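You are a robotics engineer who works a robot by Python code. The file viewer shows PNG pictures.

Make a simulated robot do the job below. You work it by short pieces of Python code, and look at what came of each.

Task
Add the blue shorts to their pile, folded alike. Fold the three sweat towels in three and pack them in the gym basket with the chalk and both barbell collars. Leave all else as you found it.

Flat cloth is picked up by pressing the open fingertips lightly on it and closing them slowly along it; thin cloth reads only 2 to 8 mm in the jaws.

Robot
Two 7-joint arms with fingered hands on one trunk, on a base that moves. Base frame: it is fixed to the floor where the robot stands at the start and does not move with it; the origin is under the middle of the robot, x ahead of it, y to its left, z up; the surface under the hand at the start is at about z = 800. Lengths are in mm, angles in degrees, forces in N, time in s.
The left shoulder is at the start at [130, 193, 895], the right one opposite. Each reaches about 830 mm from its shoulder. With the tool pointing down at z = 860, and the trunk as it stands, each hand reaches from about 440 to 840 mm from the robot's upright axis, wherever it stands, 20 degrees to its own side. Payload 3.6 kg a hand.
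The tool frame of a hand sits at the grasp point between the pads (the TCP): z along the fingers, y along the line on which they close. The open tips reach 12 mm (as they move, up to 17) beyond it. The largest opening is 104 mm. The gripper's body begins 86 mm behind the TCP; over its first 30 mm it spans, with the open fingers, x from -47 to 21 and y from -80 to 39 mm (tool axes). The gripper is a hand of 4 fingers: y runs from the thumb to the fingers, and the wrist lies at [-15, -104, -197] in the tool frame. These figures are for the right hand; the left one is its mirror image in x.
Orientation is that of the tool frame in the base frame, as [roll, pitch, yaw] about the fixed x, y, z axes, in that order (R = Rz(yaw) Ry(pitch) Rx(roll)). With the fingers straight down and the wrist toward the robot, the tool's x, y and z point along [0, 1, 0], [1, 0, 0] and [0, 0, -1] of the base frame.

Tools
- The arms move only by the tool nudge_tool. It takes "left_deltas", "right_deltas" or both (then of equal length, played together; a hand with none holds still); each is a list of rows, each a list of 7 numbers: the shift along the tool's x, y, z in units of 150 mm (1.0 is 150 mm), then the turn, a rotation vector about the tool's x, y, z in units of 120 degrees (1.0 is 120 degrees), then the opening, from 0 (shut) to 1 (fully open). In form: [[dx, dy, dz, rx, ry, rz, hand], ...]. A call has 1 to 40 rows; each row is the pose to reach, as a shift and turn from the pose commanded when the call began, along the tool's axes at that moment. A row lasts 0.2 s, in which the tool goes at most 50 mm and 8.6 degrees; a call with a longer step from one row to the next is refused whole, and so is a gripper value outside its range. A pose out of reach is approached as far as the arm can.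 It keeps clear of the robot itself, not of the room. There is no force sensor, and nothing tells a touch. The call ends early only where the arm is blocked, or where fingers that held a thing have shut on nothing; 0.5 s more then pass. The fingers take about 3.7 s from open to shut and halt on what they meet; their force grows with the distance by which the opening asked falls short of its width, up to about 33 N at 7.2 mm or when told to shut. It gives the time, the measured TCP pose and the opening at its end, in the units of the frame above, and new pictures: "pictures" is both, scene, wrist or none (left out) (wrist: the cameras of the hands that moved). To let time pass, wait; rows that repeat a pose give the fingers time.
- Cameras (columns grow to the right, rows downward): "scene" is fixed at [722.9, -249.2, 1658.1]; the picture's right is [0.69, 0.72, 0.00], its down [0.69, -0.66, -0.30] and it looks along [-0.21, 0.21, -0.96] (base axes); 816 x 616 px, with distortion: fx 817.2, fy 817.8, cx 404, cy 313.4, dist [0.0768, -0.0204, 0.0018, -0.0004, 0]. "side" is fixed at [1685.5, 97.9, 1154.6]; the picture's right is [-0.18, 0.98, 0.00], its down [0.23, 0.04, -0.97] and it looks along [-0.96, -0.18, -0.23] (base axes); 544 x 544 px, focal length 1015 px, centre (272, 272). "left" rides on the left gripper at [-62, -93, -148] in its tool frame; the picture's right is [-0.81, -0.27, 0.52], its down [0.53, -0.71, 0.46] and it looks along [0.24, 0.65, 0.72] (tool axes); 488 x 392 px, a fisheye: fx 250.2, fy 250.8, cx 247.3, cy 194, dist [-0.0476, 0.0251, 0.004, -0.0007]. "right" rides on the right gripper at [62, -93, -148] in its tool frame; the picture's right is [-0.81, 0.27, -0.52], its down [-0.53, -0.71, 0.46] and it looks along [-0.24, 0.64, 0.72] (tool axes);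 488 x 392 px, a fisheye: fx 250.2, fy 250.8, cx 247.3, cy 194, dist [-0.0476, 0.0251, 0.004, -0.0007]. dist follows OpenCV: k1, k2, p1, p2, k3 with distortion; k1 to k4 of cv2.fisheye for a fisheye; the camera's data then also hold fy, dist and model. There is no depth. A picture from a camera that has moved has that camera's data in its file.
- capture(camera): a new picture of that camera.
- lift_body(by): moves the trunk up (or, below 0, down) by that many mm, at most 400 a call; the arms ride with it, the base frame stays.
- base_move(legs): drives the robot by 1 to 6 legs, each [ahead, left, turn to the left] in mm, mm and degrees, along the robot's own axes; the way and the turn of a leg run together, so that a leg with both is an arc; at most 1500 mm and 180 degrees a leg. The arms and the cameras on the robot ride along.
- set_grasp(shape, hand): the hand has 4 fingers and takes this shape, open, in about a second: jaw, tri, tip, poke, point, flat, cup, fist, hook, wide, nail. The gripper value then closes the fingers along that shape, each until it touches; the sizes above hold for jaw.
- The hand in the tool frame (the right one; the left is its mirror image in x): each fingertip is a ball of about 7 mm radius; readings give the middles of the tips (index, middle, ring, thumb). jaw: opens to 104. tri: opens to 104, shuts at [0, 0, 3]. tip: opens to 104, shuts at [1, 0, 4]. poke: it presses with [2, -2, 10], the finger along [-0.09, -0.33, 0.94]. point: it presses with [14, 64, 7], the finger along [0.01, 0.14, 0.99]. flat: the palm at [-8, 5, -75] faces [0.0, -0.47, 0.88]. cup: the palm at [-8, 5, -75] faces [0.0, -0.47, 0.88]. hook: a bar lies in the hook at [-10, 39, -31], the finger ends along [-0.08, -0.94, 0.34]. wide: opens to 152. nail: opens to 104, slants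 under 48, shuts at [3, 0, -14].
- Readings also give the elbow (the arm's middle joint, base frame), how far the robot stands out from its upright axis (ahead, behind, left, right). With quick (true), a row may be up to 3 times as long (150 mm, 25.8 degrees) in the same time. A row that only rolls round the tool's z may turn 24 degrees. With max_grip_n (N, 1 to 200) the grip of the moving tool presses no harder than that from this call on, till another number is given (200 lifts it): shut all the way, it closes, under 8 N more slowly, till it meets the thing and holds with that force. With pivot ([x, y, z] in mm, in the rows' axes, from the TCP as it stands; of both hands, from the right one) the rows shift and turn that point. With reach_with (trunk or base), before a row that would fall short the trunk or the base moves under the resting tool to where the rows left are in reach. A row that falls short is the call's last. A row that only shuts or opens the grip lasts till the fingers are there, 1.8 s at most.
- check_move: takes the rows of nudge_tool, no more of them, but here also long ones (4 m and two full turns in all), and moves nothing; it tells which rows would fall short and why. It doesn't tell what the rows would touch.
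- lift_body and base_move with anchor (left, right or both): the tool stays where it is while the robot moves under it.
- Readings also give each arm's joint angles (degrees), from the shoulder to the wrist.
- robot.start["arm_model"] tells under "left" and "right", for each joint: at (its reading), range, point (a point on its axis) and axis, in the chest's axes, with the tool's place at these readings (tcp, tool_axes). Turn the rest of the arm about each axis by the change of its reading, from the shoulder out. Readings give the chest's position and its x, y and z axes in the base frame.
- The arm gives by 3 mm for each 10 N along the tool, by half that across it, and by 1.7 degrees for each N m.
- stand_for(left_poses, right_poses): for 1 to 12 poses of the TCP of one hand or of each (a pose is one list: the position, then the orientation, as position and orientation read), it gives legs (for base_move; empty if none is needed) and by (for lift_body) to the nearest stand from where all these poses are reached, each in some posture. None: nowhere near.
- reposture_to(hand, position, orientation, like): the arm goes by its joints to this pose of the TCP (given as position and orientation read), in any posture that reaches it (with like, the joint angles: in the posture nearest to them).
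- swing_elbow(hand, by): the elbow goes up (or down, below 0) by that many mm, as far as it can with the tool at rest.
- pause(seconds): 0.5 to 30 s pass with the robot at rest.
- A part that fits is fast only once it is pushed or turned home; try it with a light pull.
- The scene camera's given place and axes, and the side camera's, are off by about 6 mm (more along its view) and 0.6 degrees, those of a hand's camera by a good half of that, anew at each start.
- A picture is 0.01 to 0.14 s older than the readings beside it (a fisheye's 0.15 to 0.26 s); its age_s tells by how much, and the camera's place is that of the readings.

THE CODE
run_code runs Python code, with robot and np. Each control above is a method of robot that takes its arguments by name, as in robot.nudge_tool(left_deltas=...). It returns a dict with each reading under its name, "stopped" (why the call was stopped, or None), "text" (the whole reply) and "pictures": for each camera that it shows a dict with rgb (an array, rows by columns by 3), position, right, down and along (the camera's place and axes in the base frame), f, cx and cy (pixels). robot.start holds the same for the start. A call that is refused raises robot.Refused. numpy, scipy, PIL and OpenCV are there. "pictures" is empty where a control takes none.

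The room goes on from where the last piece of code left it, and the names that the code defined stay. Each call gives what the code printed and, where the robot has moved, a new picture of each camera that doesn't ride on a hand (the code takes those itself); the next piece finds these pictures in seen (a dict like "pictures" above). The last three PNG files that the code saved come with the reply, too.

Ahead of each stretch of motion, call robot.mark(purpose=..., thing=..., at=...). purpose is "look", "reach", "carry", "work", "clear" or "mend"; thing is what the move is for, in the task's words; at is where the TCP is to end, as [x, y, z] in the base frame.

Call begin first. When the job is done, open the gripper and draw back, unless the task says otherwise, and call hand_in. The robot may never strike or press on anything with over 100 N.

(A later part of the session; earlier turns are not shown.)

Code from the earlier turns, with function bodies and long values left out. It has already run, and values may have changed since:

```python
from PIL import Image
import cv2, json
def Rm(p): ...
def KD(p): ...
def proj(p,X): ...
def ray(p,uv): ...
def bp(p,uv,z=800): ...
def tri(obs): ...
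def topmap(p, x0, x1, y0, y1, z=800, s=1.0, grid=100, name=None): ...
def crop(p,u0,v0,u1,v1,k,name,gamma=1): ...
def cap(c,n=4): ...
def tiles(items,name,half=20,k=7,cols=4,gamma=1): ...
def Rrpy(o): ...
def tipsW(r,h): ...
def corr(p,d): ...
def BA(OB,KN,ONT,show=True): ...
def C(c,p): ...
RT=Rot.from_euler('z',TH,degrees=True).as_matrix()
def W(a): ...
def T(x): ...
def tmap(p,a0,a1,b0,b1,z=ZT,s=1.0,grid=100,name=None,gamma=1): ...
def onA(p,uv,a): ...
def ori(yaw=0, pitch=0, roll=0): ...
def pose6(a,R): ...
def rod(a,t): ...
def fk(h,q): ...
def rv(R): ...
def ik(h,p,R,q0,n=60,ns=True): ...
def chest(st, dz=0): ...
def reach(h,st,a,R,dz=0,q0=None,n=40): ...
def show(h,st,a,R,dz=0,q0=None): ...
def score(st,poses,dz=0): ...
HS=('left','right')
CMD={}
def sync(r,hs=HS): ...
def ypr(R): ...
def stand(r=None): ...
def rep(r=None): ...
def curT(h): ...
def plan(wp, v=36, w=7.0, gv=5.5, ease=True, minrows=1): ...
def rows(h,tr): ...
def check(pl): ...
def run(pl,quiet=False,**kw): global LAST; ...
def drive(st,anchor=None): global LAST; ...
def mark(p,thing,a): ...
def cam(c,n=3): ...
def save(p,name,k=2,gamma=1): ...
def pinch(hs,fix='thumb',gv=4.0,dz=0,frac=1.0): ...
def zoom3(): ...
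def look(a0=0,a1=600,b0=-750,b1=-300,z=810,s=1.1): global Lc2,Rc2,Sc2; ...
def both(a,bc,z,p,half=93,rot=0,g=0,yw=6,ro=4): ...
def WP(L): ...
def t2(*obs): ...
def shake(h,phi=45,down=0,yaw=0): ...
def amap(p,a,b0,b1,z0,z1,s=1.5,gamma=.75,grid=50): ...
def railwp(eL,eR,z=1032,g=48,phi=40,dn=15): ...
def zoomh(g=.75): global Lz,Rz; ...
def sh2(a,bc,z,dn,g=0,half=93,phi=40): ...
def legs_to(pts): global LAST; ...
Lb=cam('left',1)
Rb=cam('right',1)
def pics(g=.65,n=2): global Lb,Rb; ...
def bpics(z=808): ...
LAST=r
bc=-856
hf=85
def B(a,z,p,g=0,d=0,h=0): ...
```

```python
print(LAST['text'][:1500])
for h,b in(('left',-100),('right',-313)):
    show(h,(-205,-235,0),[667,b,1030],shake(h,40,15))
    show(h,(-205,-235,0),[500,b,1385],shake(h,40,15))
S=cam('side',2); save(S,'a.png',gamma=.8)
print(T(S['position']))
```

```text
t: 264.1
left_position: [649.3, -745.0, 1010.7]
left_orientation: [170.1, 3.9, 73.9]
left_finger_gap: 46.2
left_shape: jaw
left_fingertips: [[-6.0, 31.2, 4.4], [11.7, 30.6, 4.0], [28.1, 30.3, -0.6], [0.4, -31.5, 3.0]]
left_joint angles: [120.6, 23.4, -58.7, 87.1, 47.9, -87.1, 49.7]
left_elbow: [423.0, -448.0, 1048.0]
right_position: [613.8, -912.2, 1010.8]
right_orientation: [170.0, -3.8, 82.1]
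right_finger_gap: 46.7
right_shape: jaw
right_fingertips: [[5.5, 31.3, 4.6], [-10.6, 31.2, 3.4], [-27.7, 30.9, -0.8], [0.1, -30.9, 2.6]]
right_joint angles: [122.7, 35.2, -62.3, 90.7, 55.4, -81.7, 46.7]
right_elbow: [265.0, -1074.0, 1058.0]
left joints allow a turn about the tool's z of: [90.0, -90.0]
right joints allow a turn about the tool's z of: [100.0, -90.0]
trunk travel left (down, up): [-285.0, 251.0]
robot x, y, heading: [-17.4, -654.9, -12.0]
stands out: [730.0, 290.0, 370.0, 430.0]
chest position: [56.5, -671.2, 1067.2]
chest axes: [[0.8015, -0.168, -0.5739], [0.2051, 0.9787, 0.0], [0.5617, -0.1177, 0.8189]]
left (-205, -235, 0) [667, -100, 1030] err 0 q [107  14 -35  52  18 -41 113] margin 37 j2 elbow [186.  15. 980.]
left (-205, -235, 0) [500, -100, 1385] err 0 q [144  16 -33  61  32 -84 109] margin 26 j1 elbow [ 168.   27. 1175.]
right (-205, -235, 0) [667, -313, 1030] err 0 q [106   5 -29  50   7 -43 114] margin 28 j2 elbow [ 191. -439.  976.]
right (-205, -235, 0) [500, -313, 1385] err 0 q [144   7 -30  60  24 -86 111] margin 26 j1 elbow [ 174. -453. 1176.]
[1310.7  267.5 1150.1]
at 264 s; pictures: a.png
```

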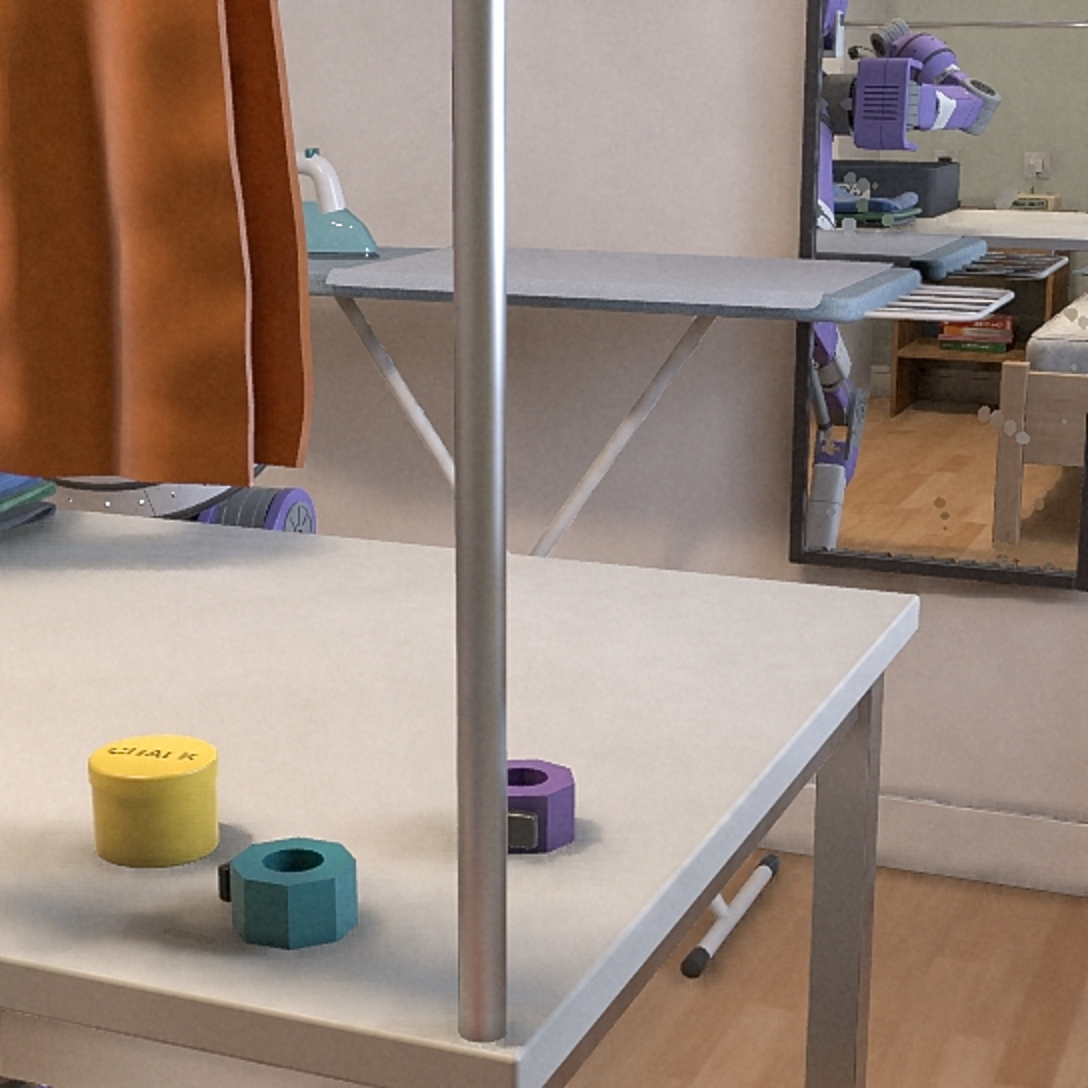

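```python
mark('reach','orange sweat towel',[667,-288,1030])
drive((-205,-240,0))
pl=plan({'left':[([560,-52,1050],shake('left',40,15),48)],'right':[([560,-375,1050],shake('right',40,15),48)]})
c=check(pl); print(c['text'][:300])
if 'every row' in c['text']:
    run(pl); pics()
    Image.fromarray(np.hstack([amap(p,675,-400,20,960,1260) for p in (Lb,Rb)])).save('a.png')
```

```text
t 269.7 stopped None stand (-206.8, -245.9, 0.4) chest z 1067.2
  left [ 465.1 -196.8 1010.2] ypr [-4.1  9.8 -3.9] cmd [ 465.1 -196.8 1010.2] gap 46.2 q [121, 23, -59, 87, 48, -87, 50] elbow [ 182.   47. 1048.]
  right [ 465.  -367.6 1010.1] ypr [4.1 9.9 3.8] cmd [ 465.  -367.6 1010.1] gap 46.7 q [123, 35, -62, 91, 55, -82, 47] elbow [ 157. -597. 1058.]
rows 15 every row is in reach
left fingertips at the last pose, as now bent (base frame): [[913.0, -44.0, 1050.0], [909.0, -43.0, 1033.0], [902.0, -39.0, 1018.0], [864.0, -82.0, 1054.0]]
right fingertips at the last pose, as now bent (base frame): [[838.0, -402.0, 1050.0], [834.0, -401.0, 1034.0], [826.0, -402.0, 1018.0], [808.0, -348.0, 1055.0]]
every row is in reach
left fingertips at the last pose, as now bent (base frame): [[913.0, -44.0, 1050.0], [909.0, -43.0, 1033.0], [902.0, -39.0, 1018.0], [864.0, -82.0, 1054.0]]
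right fingertips at the last pose, as now bent (base frame): [[838.0, -402.0, 1050.0], [834.0, -401.0, 1034.0], [826.0, -
t 273.2 stopped None stand (-206.8, -245.7, 0.5) chest z 1066.9
  left [ 560.1  -51.3 1049.6] ypr [ 90.8 -40.9 -75.1] cmd [ 560.  -52. 1050.] gap 46.2 q [92, 31, -28, 90, 23, -59, 116] elbow [128.  97. 928.]
  right [ 559.6 -375.  1050. ] ypr [-90.  -40.   75.1] cmd [ 560. -375. 1050.] gap 46.7 q [97, 29, -39, 92, 17, -62, 128] elbow [ 147. -573.  943.]
at 273 s; pictures: scene, side, left.png, right.png, a.png
```

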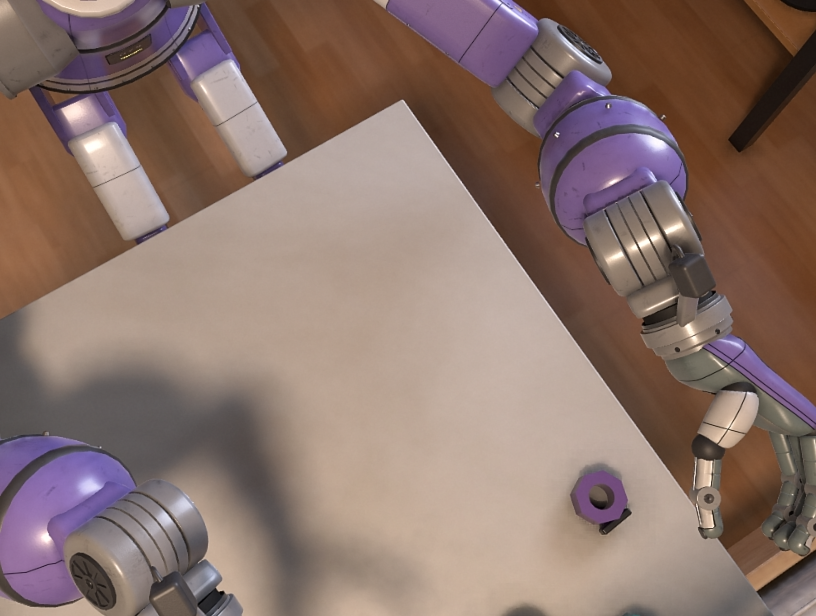

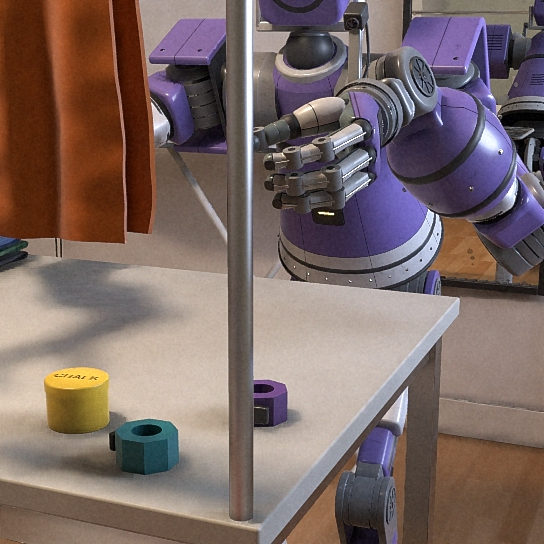

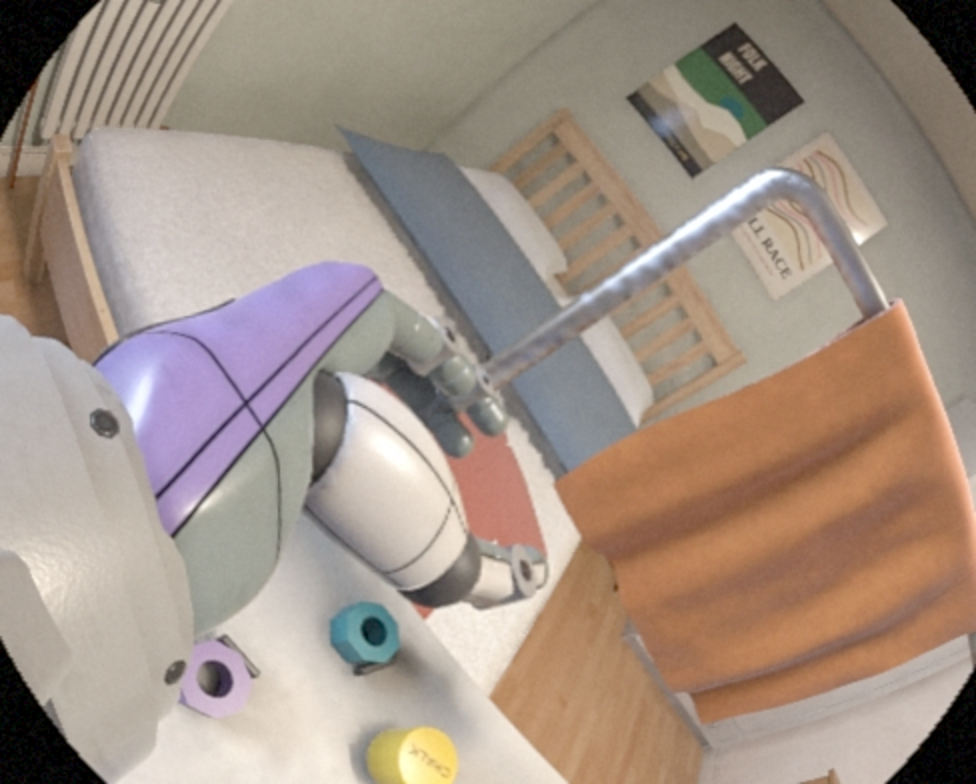

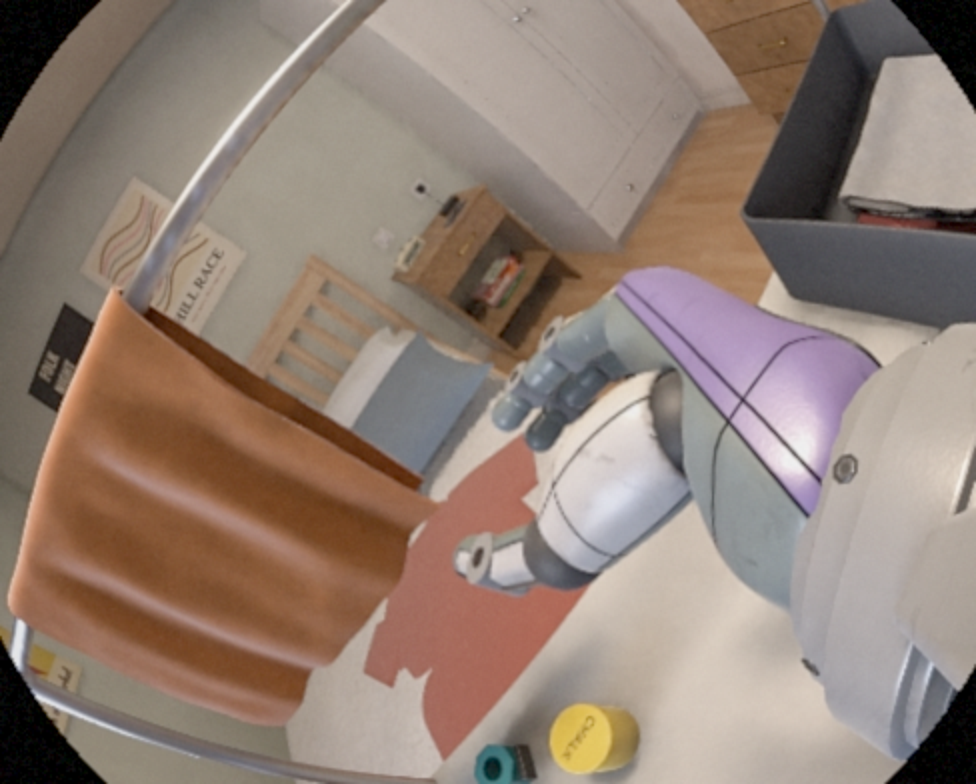

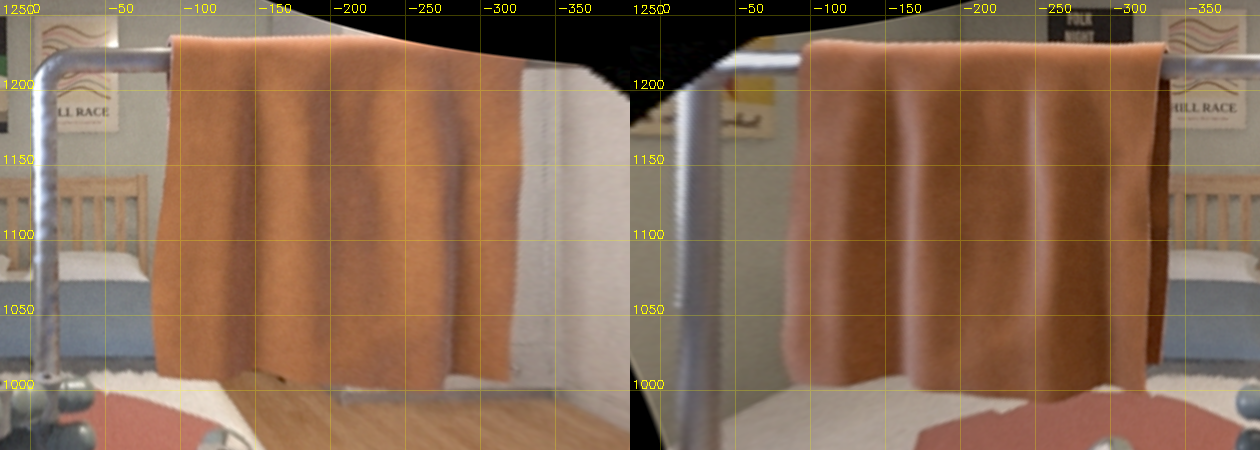

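```python
S=cam('side',2)
print('L corner',t2((Lb,(556,484)),(S,(304,466))), t2((Lb,(556,484)),(Rb,(287,724)),(S,(304,466))))
print('R corner',t2((Lb,(703,723)),(Rb,(440,503))))
print('post', t2((Lb,(610,295)),(S,(480,100))), T(bp(S,[(241,518)],800.5)))
# own index finger outline in the tool frame
P,R=CMD['left']
for uv in [(383,290),(440,325),(475,365),(500,400),(487,415)]:
    d=ray(Lb,[(uv[0]/2-.25,uv[1]/2-.25)])[0]; o=R.T@(Lb['position']-P); dd=R.T@d
    print(uv,(o+dd*((-6-o[0])/dd[0])).round())
wp=railwp((675,-83),(678,-322),z=1032)
for p,Rr,g in wp['left']:
    Rt=RT.T@Rr
    print(p,[ (np.array(p)+Rt@np.array(k)).round().tolist() for k in [(0,38,4),(0,50,-20),(0,55,-45),(0,45,-80)]])
```

```text
L corner ([679.8, -86.2, 1007.0], [2.1, 2.1]) ([678.7, -87.2, 1004.9], [3.9, 4.1, 1.9])
R corner ([677.5, -323.7, 1001.4], [3.9, 3.9])
post ([643.0, -21.3, 1120.9], [16.4, 16.4]) [[689.4 -10.4 800.5]]
(383, 290) [ -6.  66. -52.]
(440, 325) [ -6.  81. -10.]
(475, 365) [-6. 73. 15.]
(500, 400) [-6. 60. 31.]
(487, 415) [-6. 38.  8.]
[630, -75, 1036] [[657.0, -48.0, 1029.0], [646.0, -24.0, 1032.0], [631.0, -4.0, 1036.0], [599.0, 11.0, 1044.0]]
[668, -91, 1032] [[695.0, -64.0, 1025.0], [684.0, -40.0, 1028.0], [669.0, -20.0, 1032.0], [637.0, -5.0, 1040.0]]
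[670, -116, 1032] [[697.0, -89.0, 1025.0], [686.0, -65.0, 1028.0], [671.0, -45.0, 1032.0], [639.0, -30.0, 1040.0]]
at 273 s; pictures: none, as the robot has not moved
```

```python
wp=railwp((678,-85),(678,-323),z=1031)
RL=shake('left',40,15)
wp['left']=[([630,-82,1035],RL,48),([665,-94,1031],RL,48),([673,-118,1031],RL,48)]
pl=plan(wp,v=[30,16,11]); c=check(pl); print(c['text'][:40])
run(pl); pics()
```

```text
rows 10 every row is in reach
left fingertips at the last pose, as now bent (base frame): [[1010.0, -132.0, 1031.0], [1006.0, -131.0, 1014.0], [999.0, -127.0, 999.0], [961.0, -170.0, 1036.0]]
right fingertips at the last pose, as now bent (base frame): [[966.0, -342.0, 1031.0], [962.0, -341.0, 1015.0], [954.0, -342.0, 999.0], [936.0, -288.0, 1036.0]]
every row is in reach
left fingertips at
t 275.6 stopped None stand (-206.8, -245.7, 0.5) chest z 1067.1
  left [ 673.  -117.5 1031.2] ypr [ 90.6 -40.6 -75. ] cmd [ 673. -118. 1031.] gap 46.4 q [108, 11, -33, 47, 17, -39, 111] elbow [189. -10. 988.]
  right [ 672.9 -289.6 1031.1] ypr [-89.4 -39.5  75.1] cmd [ 673. -290. 1031.] gap 46.7 q [112, 4, -44, 42, 10, -39, 126] elbow [ 196. -439. 1006.]
at 277 s; pictures: scene, side, left.png, right.png
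```

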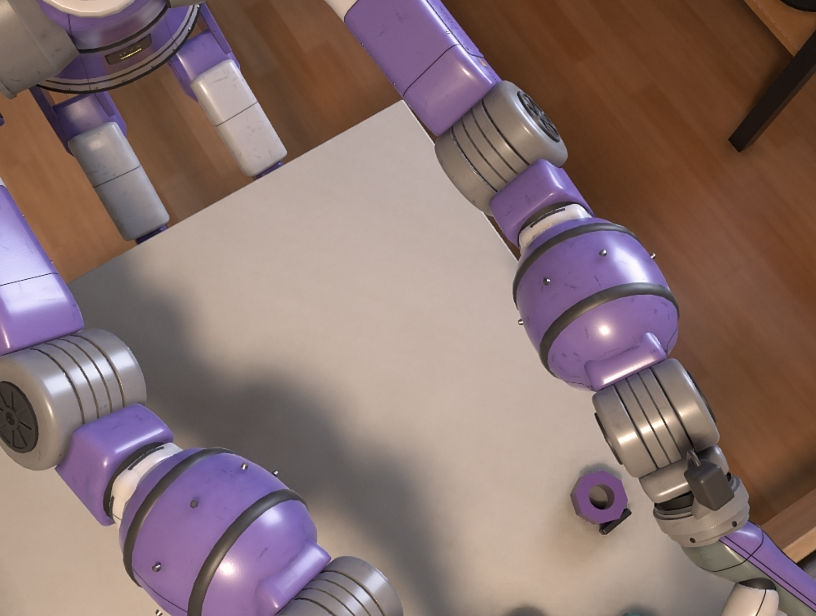

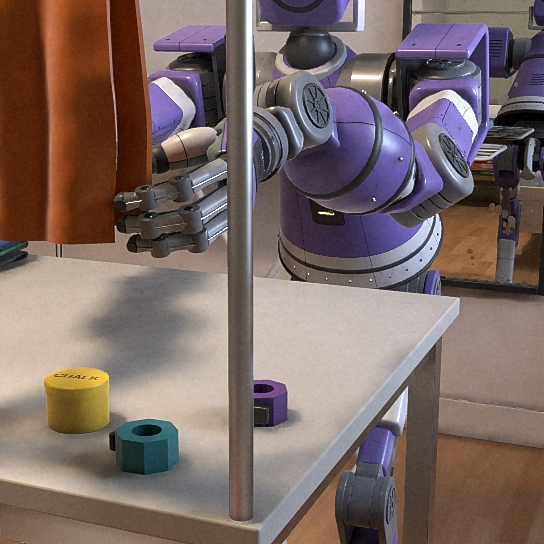

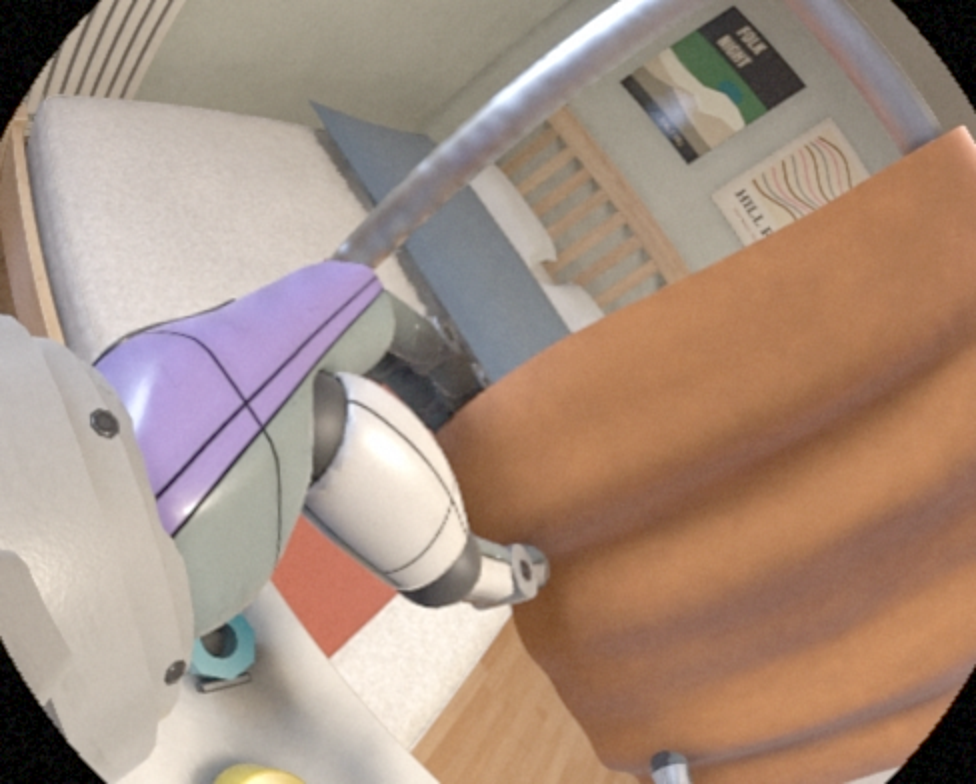

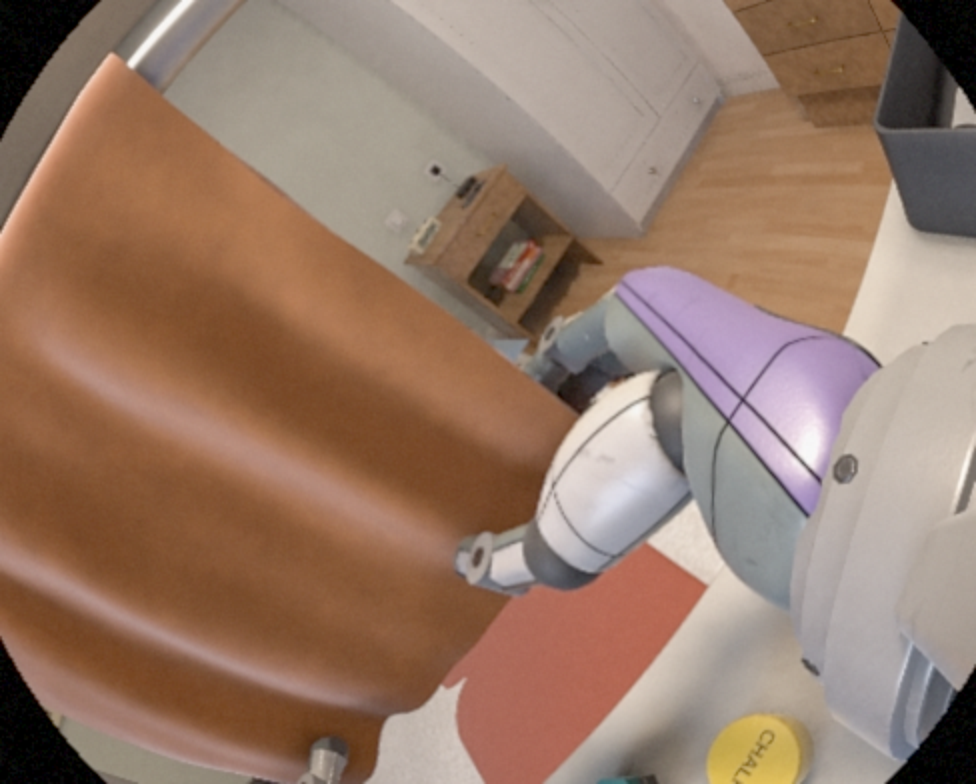

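```python
pinch(HS,fix=None,gv=5.5)
bo=-204
mark('carry','orange sweat towel',[530,bo-92,1305])
pl=plan(WP([sh2(600,bo,1052,15,half=89),sh2(540,bo,1125,15,half=92),sh2(512,bo,1220,15,half=92),sh2(530,bo,1305,15,half=92)]),v=30)
c=check(pl); print(c['text'][:30])
run(pl); pics()
```

```text
t 279.9 stopped None stand (-206.8, -245.7, 0.5) chest z 1067.1
  left [ 672.9 -117.5 1031.2] ypr [ 90.6 -40.6 -75. ] cmd [ 673. -118. 1031.] gap 4.2 q [108, 11, -33, 47, 17, -39, 111] elbow [188. -10. 987.]
  right [ 672.9 -289.5 1031.2] ypr [-89.4 -39.5  75.1] cmd [ 673. -290. 1031.] gap 9.1 q [112, 4, -44, 42, 10, -39, 126] elbow [ 196. -439. 1006.]
rows 14 every row is in reach
left fingertips at the last pose, as now bent (base frame): [[857.0, -109.0, 1309.0], [849.0, -109.0, 1292.0], [840.0, -108.0, 1277.0], [842.0, -116.0, 1307.0]]
right fingertips at the last pose, as now bent (base frame): [[817.0, -303.0, 1310.0], [811.0, -301.0, 1292.0], [803.0, -298.0, 1278.0], [805.0, -289.0, 1308.0]]
every row is in reach
left fin
t 283.8 stopped None stand (-206.8, -245.7, 0.5) chest z 1066.4
  left [ 530.  -113.1 1303.4] ypr [ 90.2 -40.4 -74.9] cmd [ 530. -112. 1305.] gap 1.4 q [129, 16, -27, 72, 26, -82, 110] elbow [ 186.   20. 1101.]
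  right [ 531.2 -294.  1301.8] ypr [-88.8 -39.1  74.7] cmd [ 530. -296. 1305.] gap 7.0 q [132, 9, -36, 69, 23, -82, 118] elbow [ 192. -471. 1118.]
at 285 s; pictures: scene, side, left.png, right.png
```

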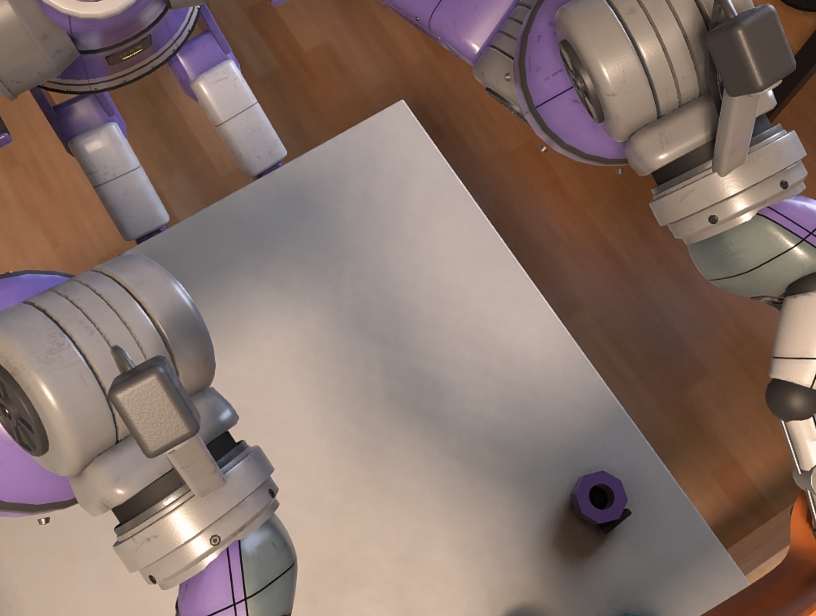

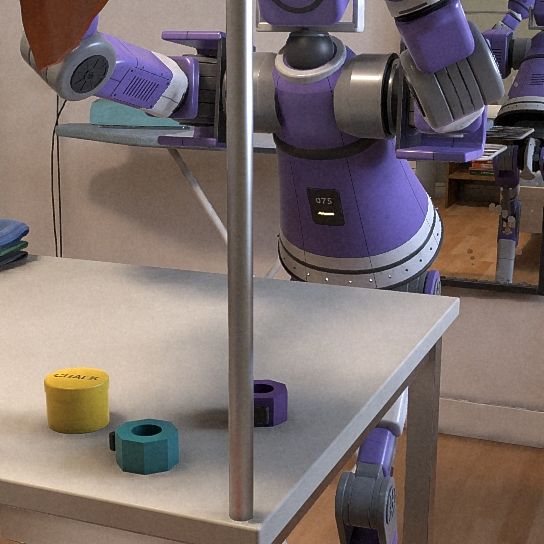

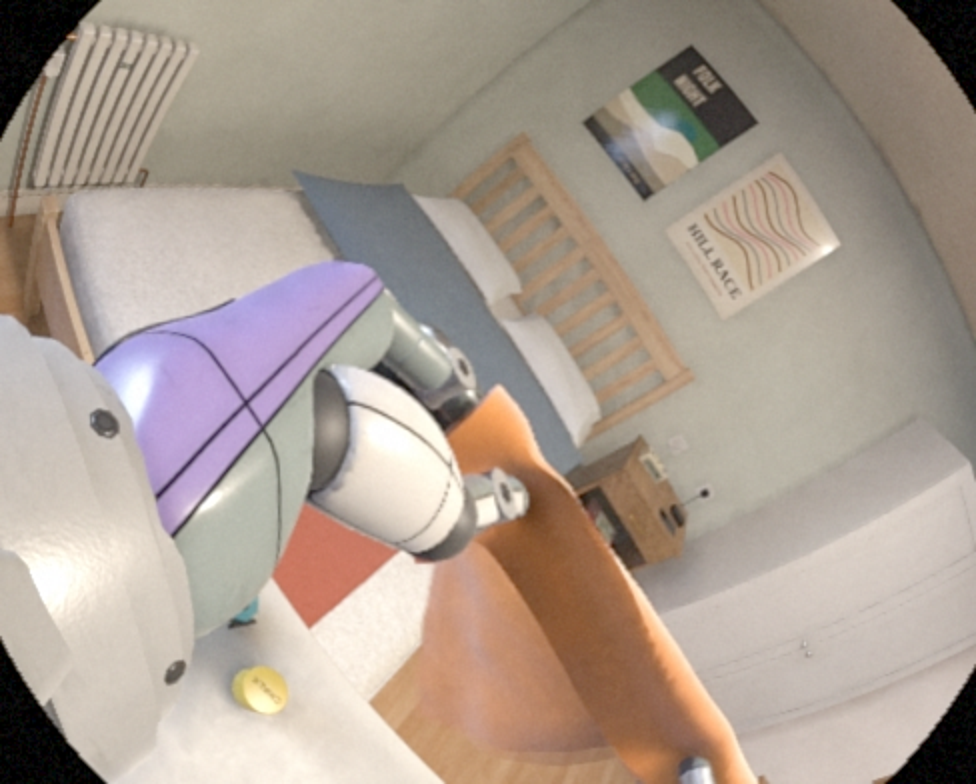

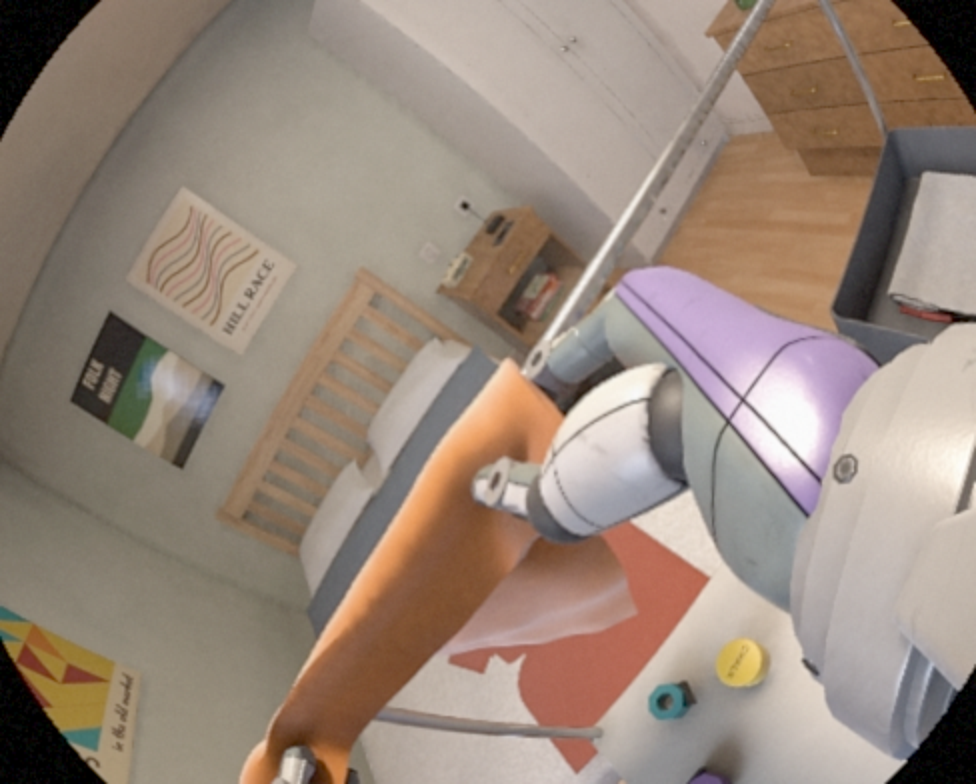

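```python
Image.fromarray(np.hstack([amap(p,708,-400,20,960,1300,gamma=.6) for p in (Lb,Rb)])).save('a.png')
S=cam('side',2); save(S,'b.png',gamma=.7)
print(LAST['right_fingertips'],LAST['left_fingertips'])
print(t2((Rb,(636,613)),(S,(88,132))), t2((Rb,(636,613)),(S,(40,20))))
```

```text
[[5.3, 12.7, 3.7], [-9.5, 12.4, 2.5], [-27.5, 6.9, -0.6], [0.5, -3.3, 0.5]] [[-7.0, 10.2, 3.5], [9.2, 6.9, 4.2], [27.5, 3.5, -0.6], [-1.7, -4.5, 1.2]]
([567.7, -247.5, 1117.1], [0.4, 0.4]) ([548.5, -267.3, 1161.2], [13.2, 13.2])
at 285 s; pictures: a.png, b.png
```

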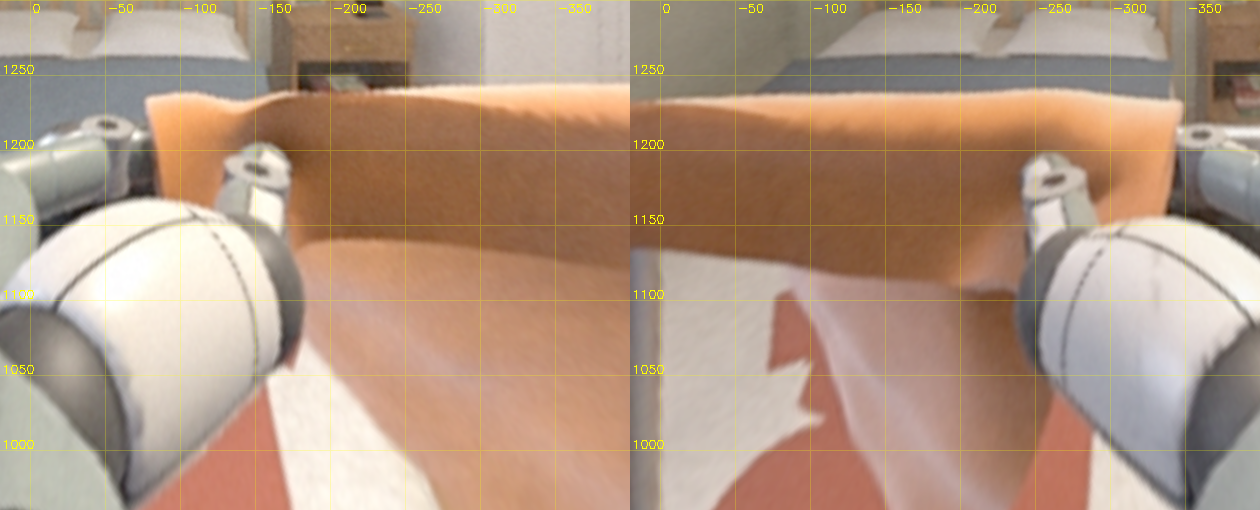

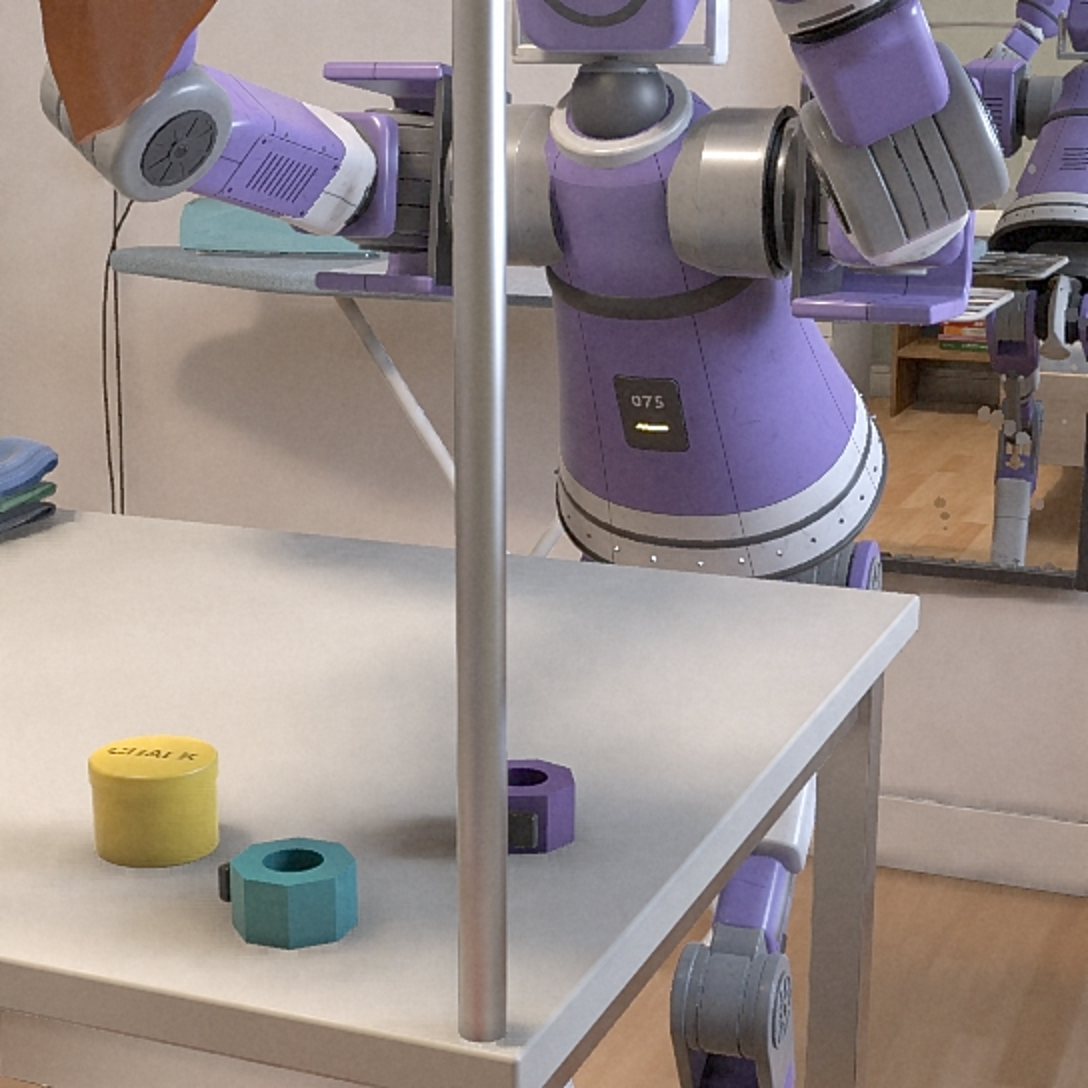

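```python
mark('mend','orange sweat towel',[625,-345,1036])
pl=plan(WP([sh2(515,bo,1220,15,half=90),sh2(543,bo,1127,15,half=89),sh2(600,bo,1056,15,half=88),sh2(635,bo,1040,15,half=87)]),v=34)
run(pl)
RR=shake('right',40,15)
pl=plan({'right':[([636,-296,1039],RR,30),([632,-318,1038],RR,44),([622,-345,1037],RR,46)]},v=14,gv=7)
run(pl); pics()
Image.fromarray(np.hstack([amap(p,665,-400,20,960,1260) for p in (Lb,Rb)])).save('a.png')
```

```text
t 287.7 stopped None stand (-206.8, -245.7, 0.5) chest z 1067.3
  left [ 635.3 -116.3 1039.5] ypr [ 90.6 -40.6 -75. ] cmd [ 635. -117. 1040.] gap 1.4 q [102, 16, -33, 66, 16, -49, 116] elbow [174.  20. 959.]
  right [ 634.6 -290.2 1040. ] ypr [-89.3 -39.5  75.1] cmd [ 635. -291. 1040.] gap 4.2 q [106, 10, -43, 62, 9, -51, 128] elbow [ 187. -473.  975.]
t 291.0 stopped None stand (-206.8, -245.7, 0.5) chest z 1067.4
  left [ 634.9 -116.6 1040. ] ypr [ 90.6 -40.6 -75. ] cmd [ 635. -117. 1040.] gap 1.4 q [102, 16, -33, 66, 16, -49, 116] elbow [174.  20. 959.]
  right [ 621.4 -344.4 1038. ] ypr [-89.4 -39.5  75.1] cmd [ 622. -345. 1037.] gap 43.5 q [103, 18, -42, 71, 14, -52, 126] elbow [ 175. -519.  962.]
at 293 s; pictures: scene, side, left.png, right.png, a.png
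```

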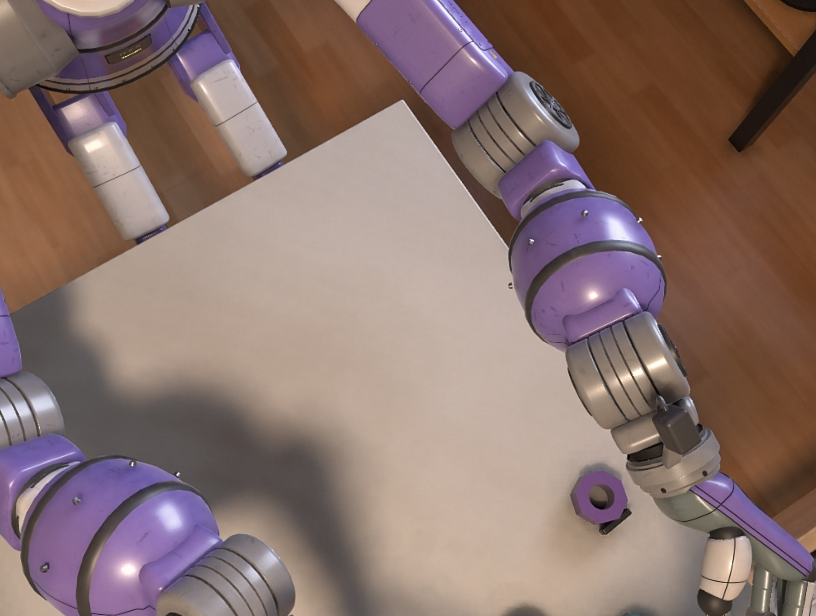

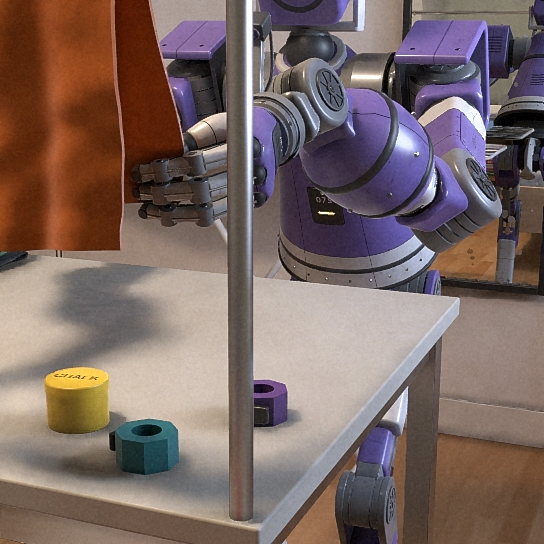

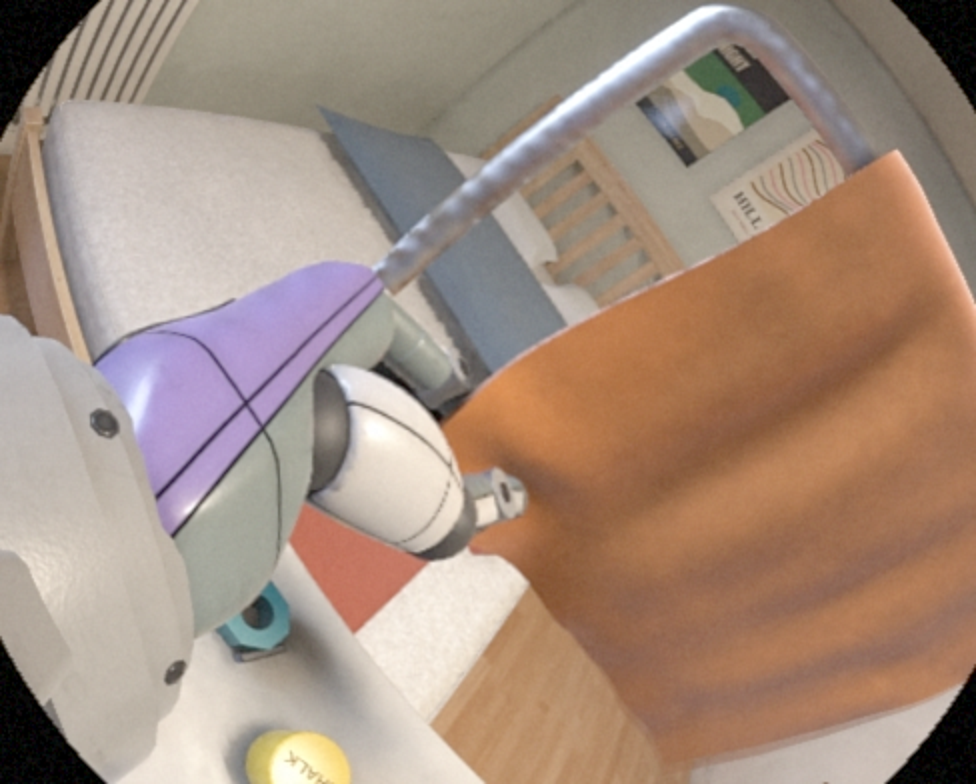

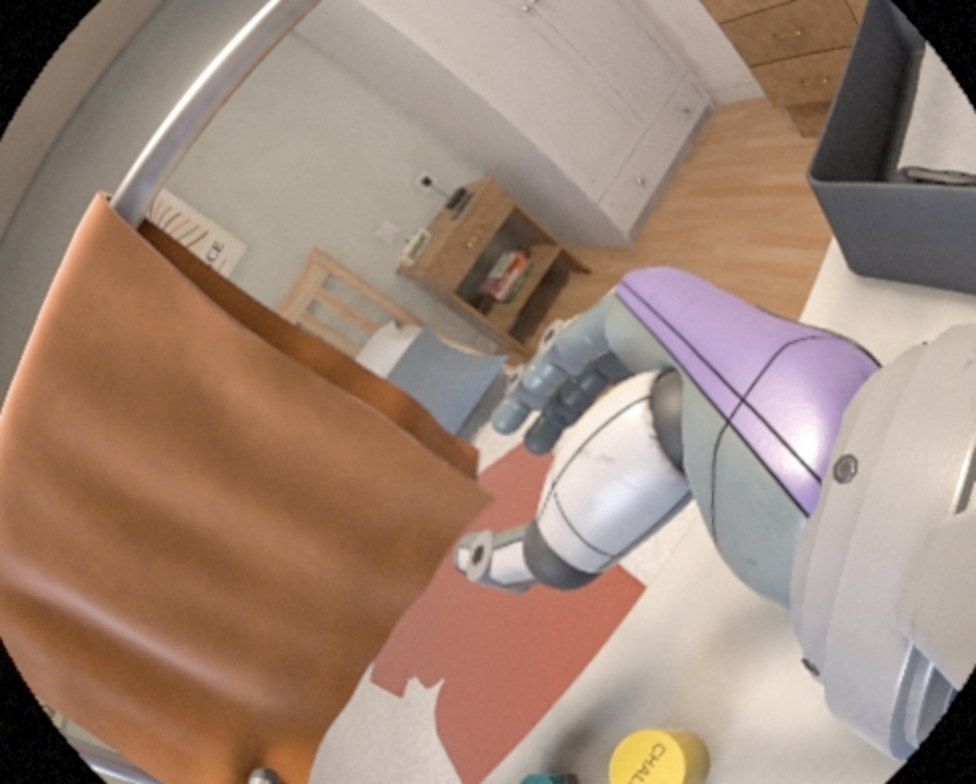

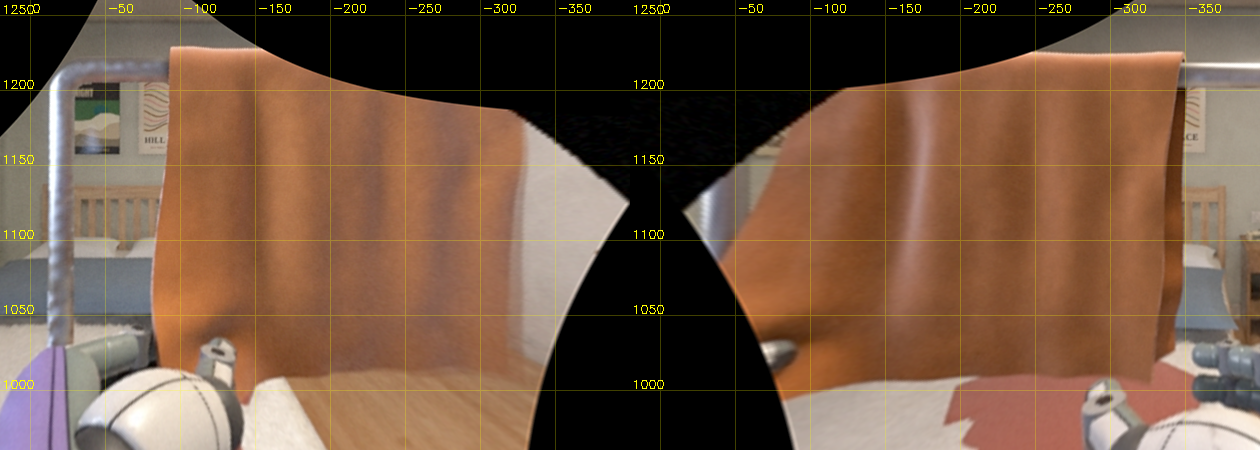

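```python
pics(.6,4)
def zm(p,u0,v0,u1,v1,s=4,g=.7):
    im=(255*(p['rgb']/255.)**g).astype(np.uint8)[v0//2:v1//2,u0//2:u1//2]; return cv2.resize(im,None,fx=2*s,fy=2*s,interpolation=cv2.INTER_CUBIC)
Image.fromarray(zm(Lb,600,660,976,784,s=3,g=1)).save('a.png'); Image.fromarray(zm(Rb,340,340,600,600,s=3)).save('b.png')
for nm,uv in(('front',(493,499)),('back',(478,476)),('back2',(478,448))):
    for z in(990,1000,1010,1020): print(nm,z,T(bp(Rb,[(uv[0]/2-.25,uv[1]/2-.25)],z)))
print(T(Rb['position']),T(Lb['position']))
```

```text
front 990 [[ 685.9 -321.3  990. ]]
front 1000 [[ 672.  -324.1 1000. ]]
front 1010 [[ 658.1 -326.9 1010. ]]
front 1020 [[ 644.  -329.8 1020. ]]
back 990 [[ 710.8 -324.3  990. ]]
back 1000 [[ 695.3 -327.  1000. ]]
back 1010 [[ 679.7 -329.6 1010. ]]
back 1020 [[ 664.2 -332.3 1020. ]]
back2 990 [[ 727.9 -336.5  990. ]]
back2 1000 [[ 711.2 -338.3 1000. ]]
back2 1010 [[ 694.6 -340.2 1010. ]]
back2 1020 [[ 678. -342. 1020.]]
[ 470.5 -365.2 1144.5] [ 490.6  -91.5 1145.5]
at 296 s; pictures: right.png, a.png, b.png
```

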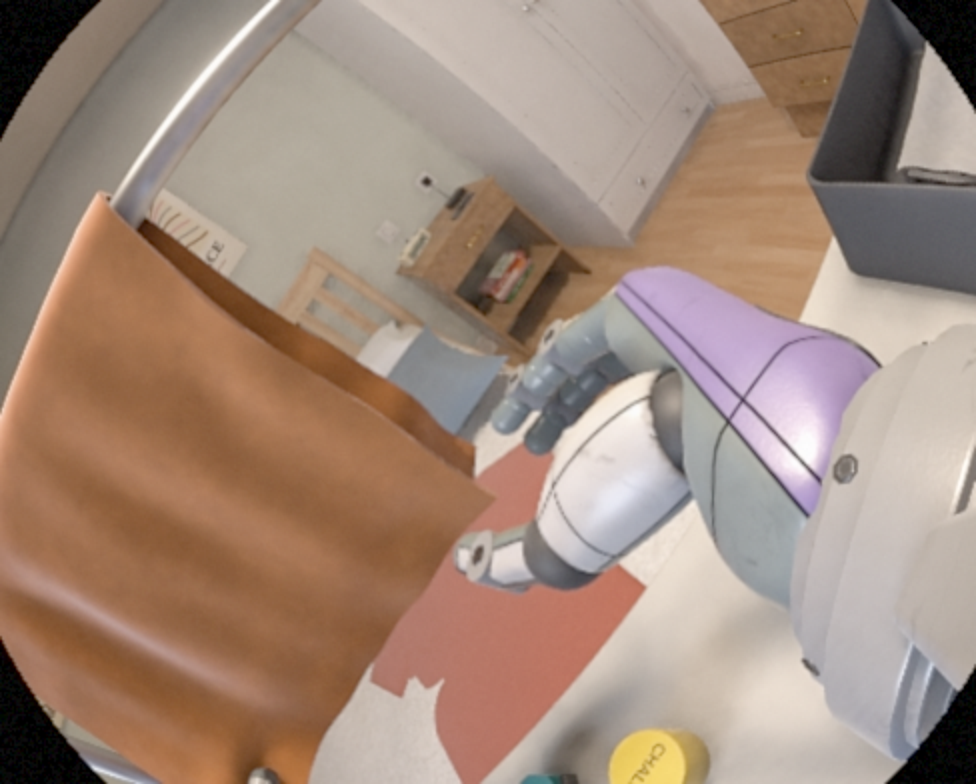

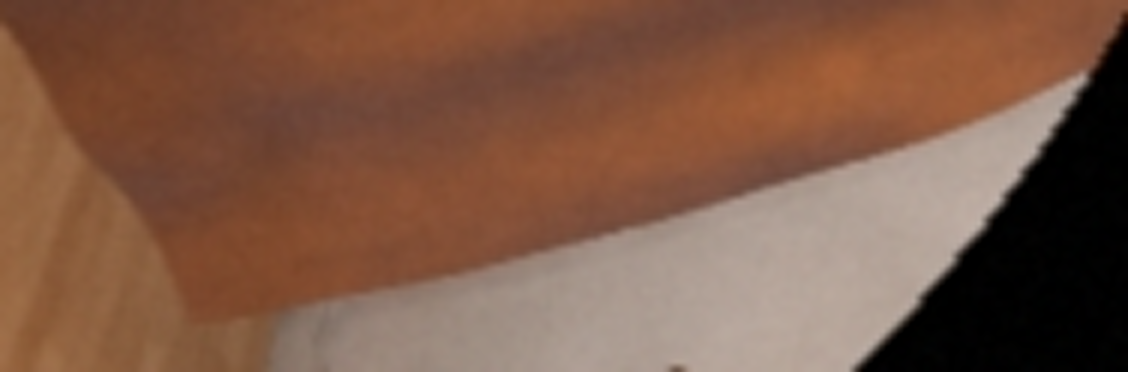

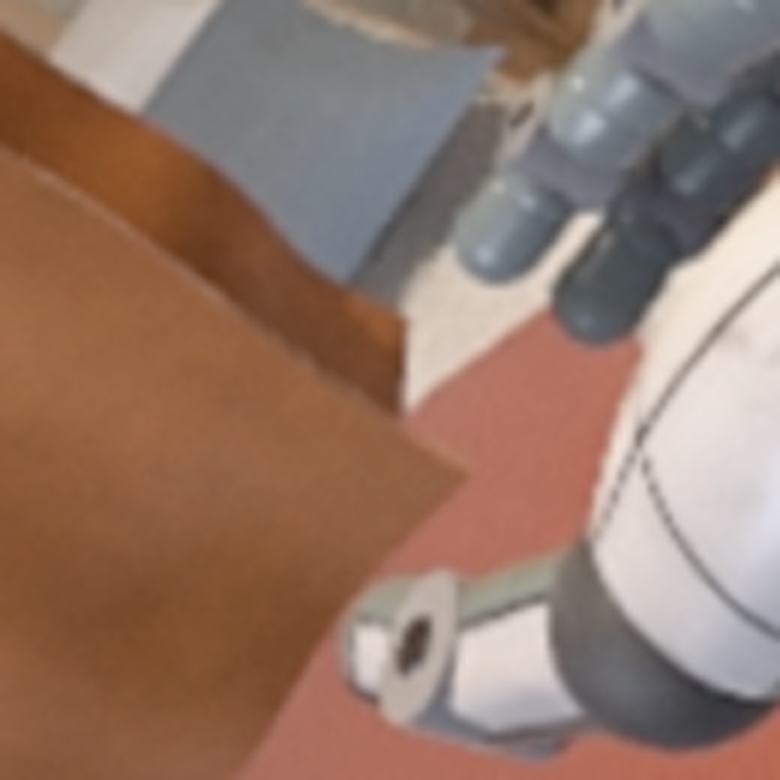

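```python
print(t2((Lb,(663,768)),(Rb,(496,498))))
Image.fromarray(np.hstack([amap(p,672,-400,-200,960,1160,s=3) for p in (Lb,Rb)])).save('a.png')
Rt=RT.T@RR
print((Rt@np.array([[6,29,4],[-11,29,4],[-28,29,0],[0,-29,3]]).T).T.round())
```

```text
([667.2, -326.4, 1004.0], [1.4, 1.4])
[[ 23. -20.   0.]
 [ 18. -20. -16.]
 [ 11. -22. -32.]
 [-16.  24.   4.]]
at 296 s; pictures: a.png
```

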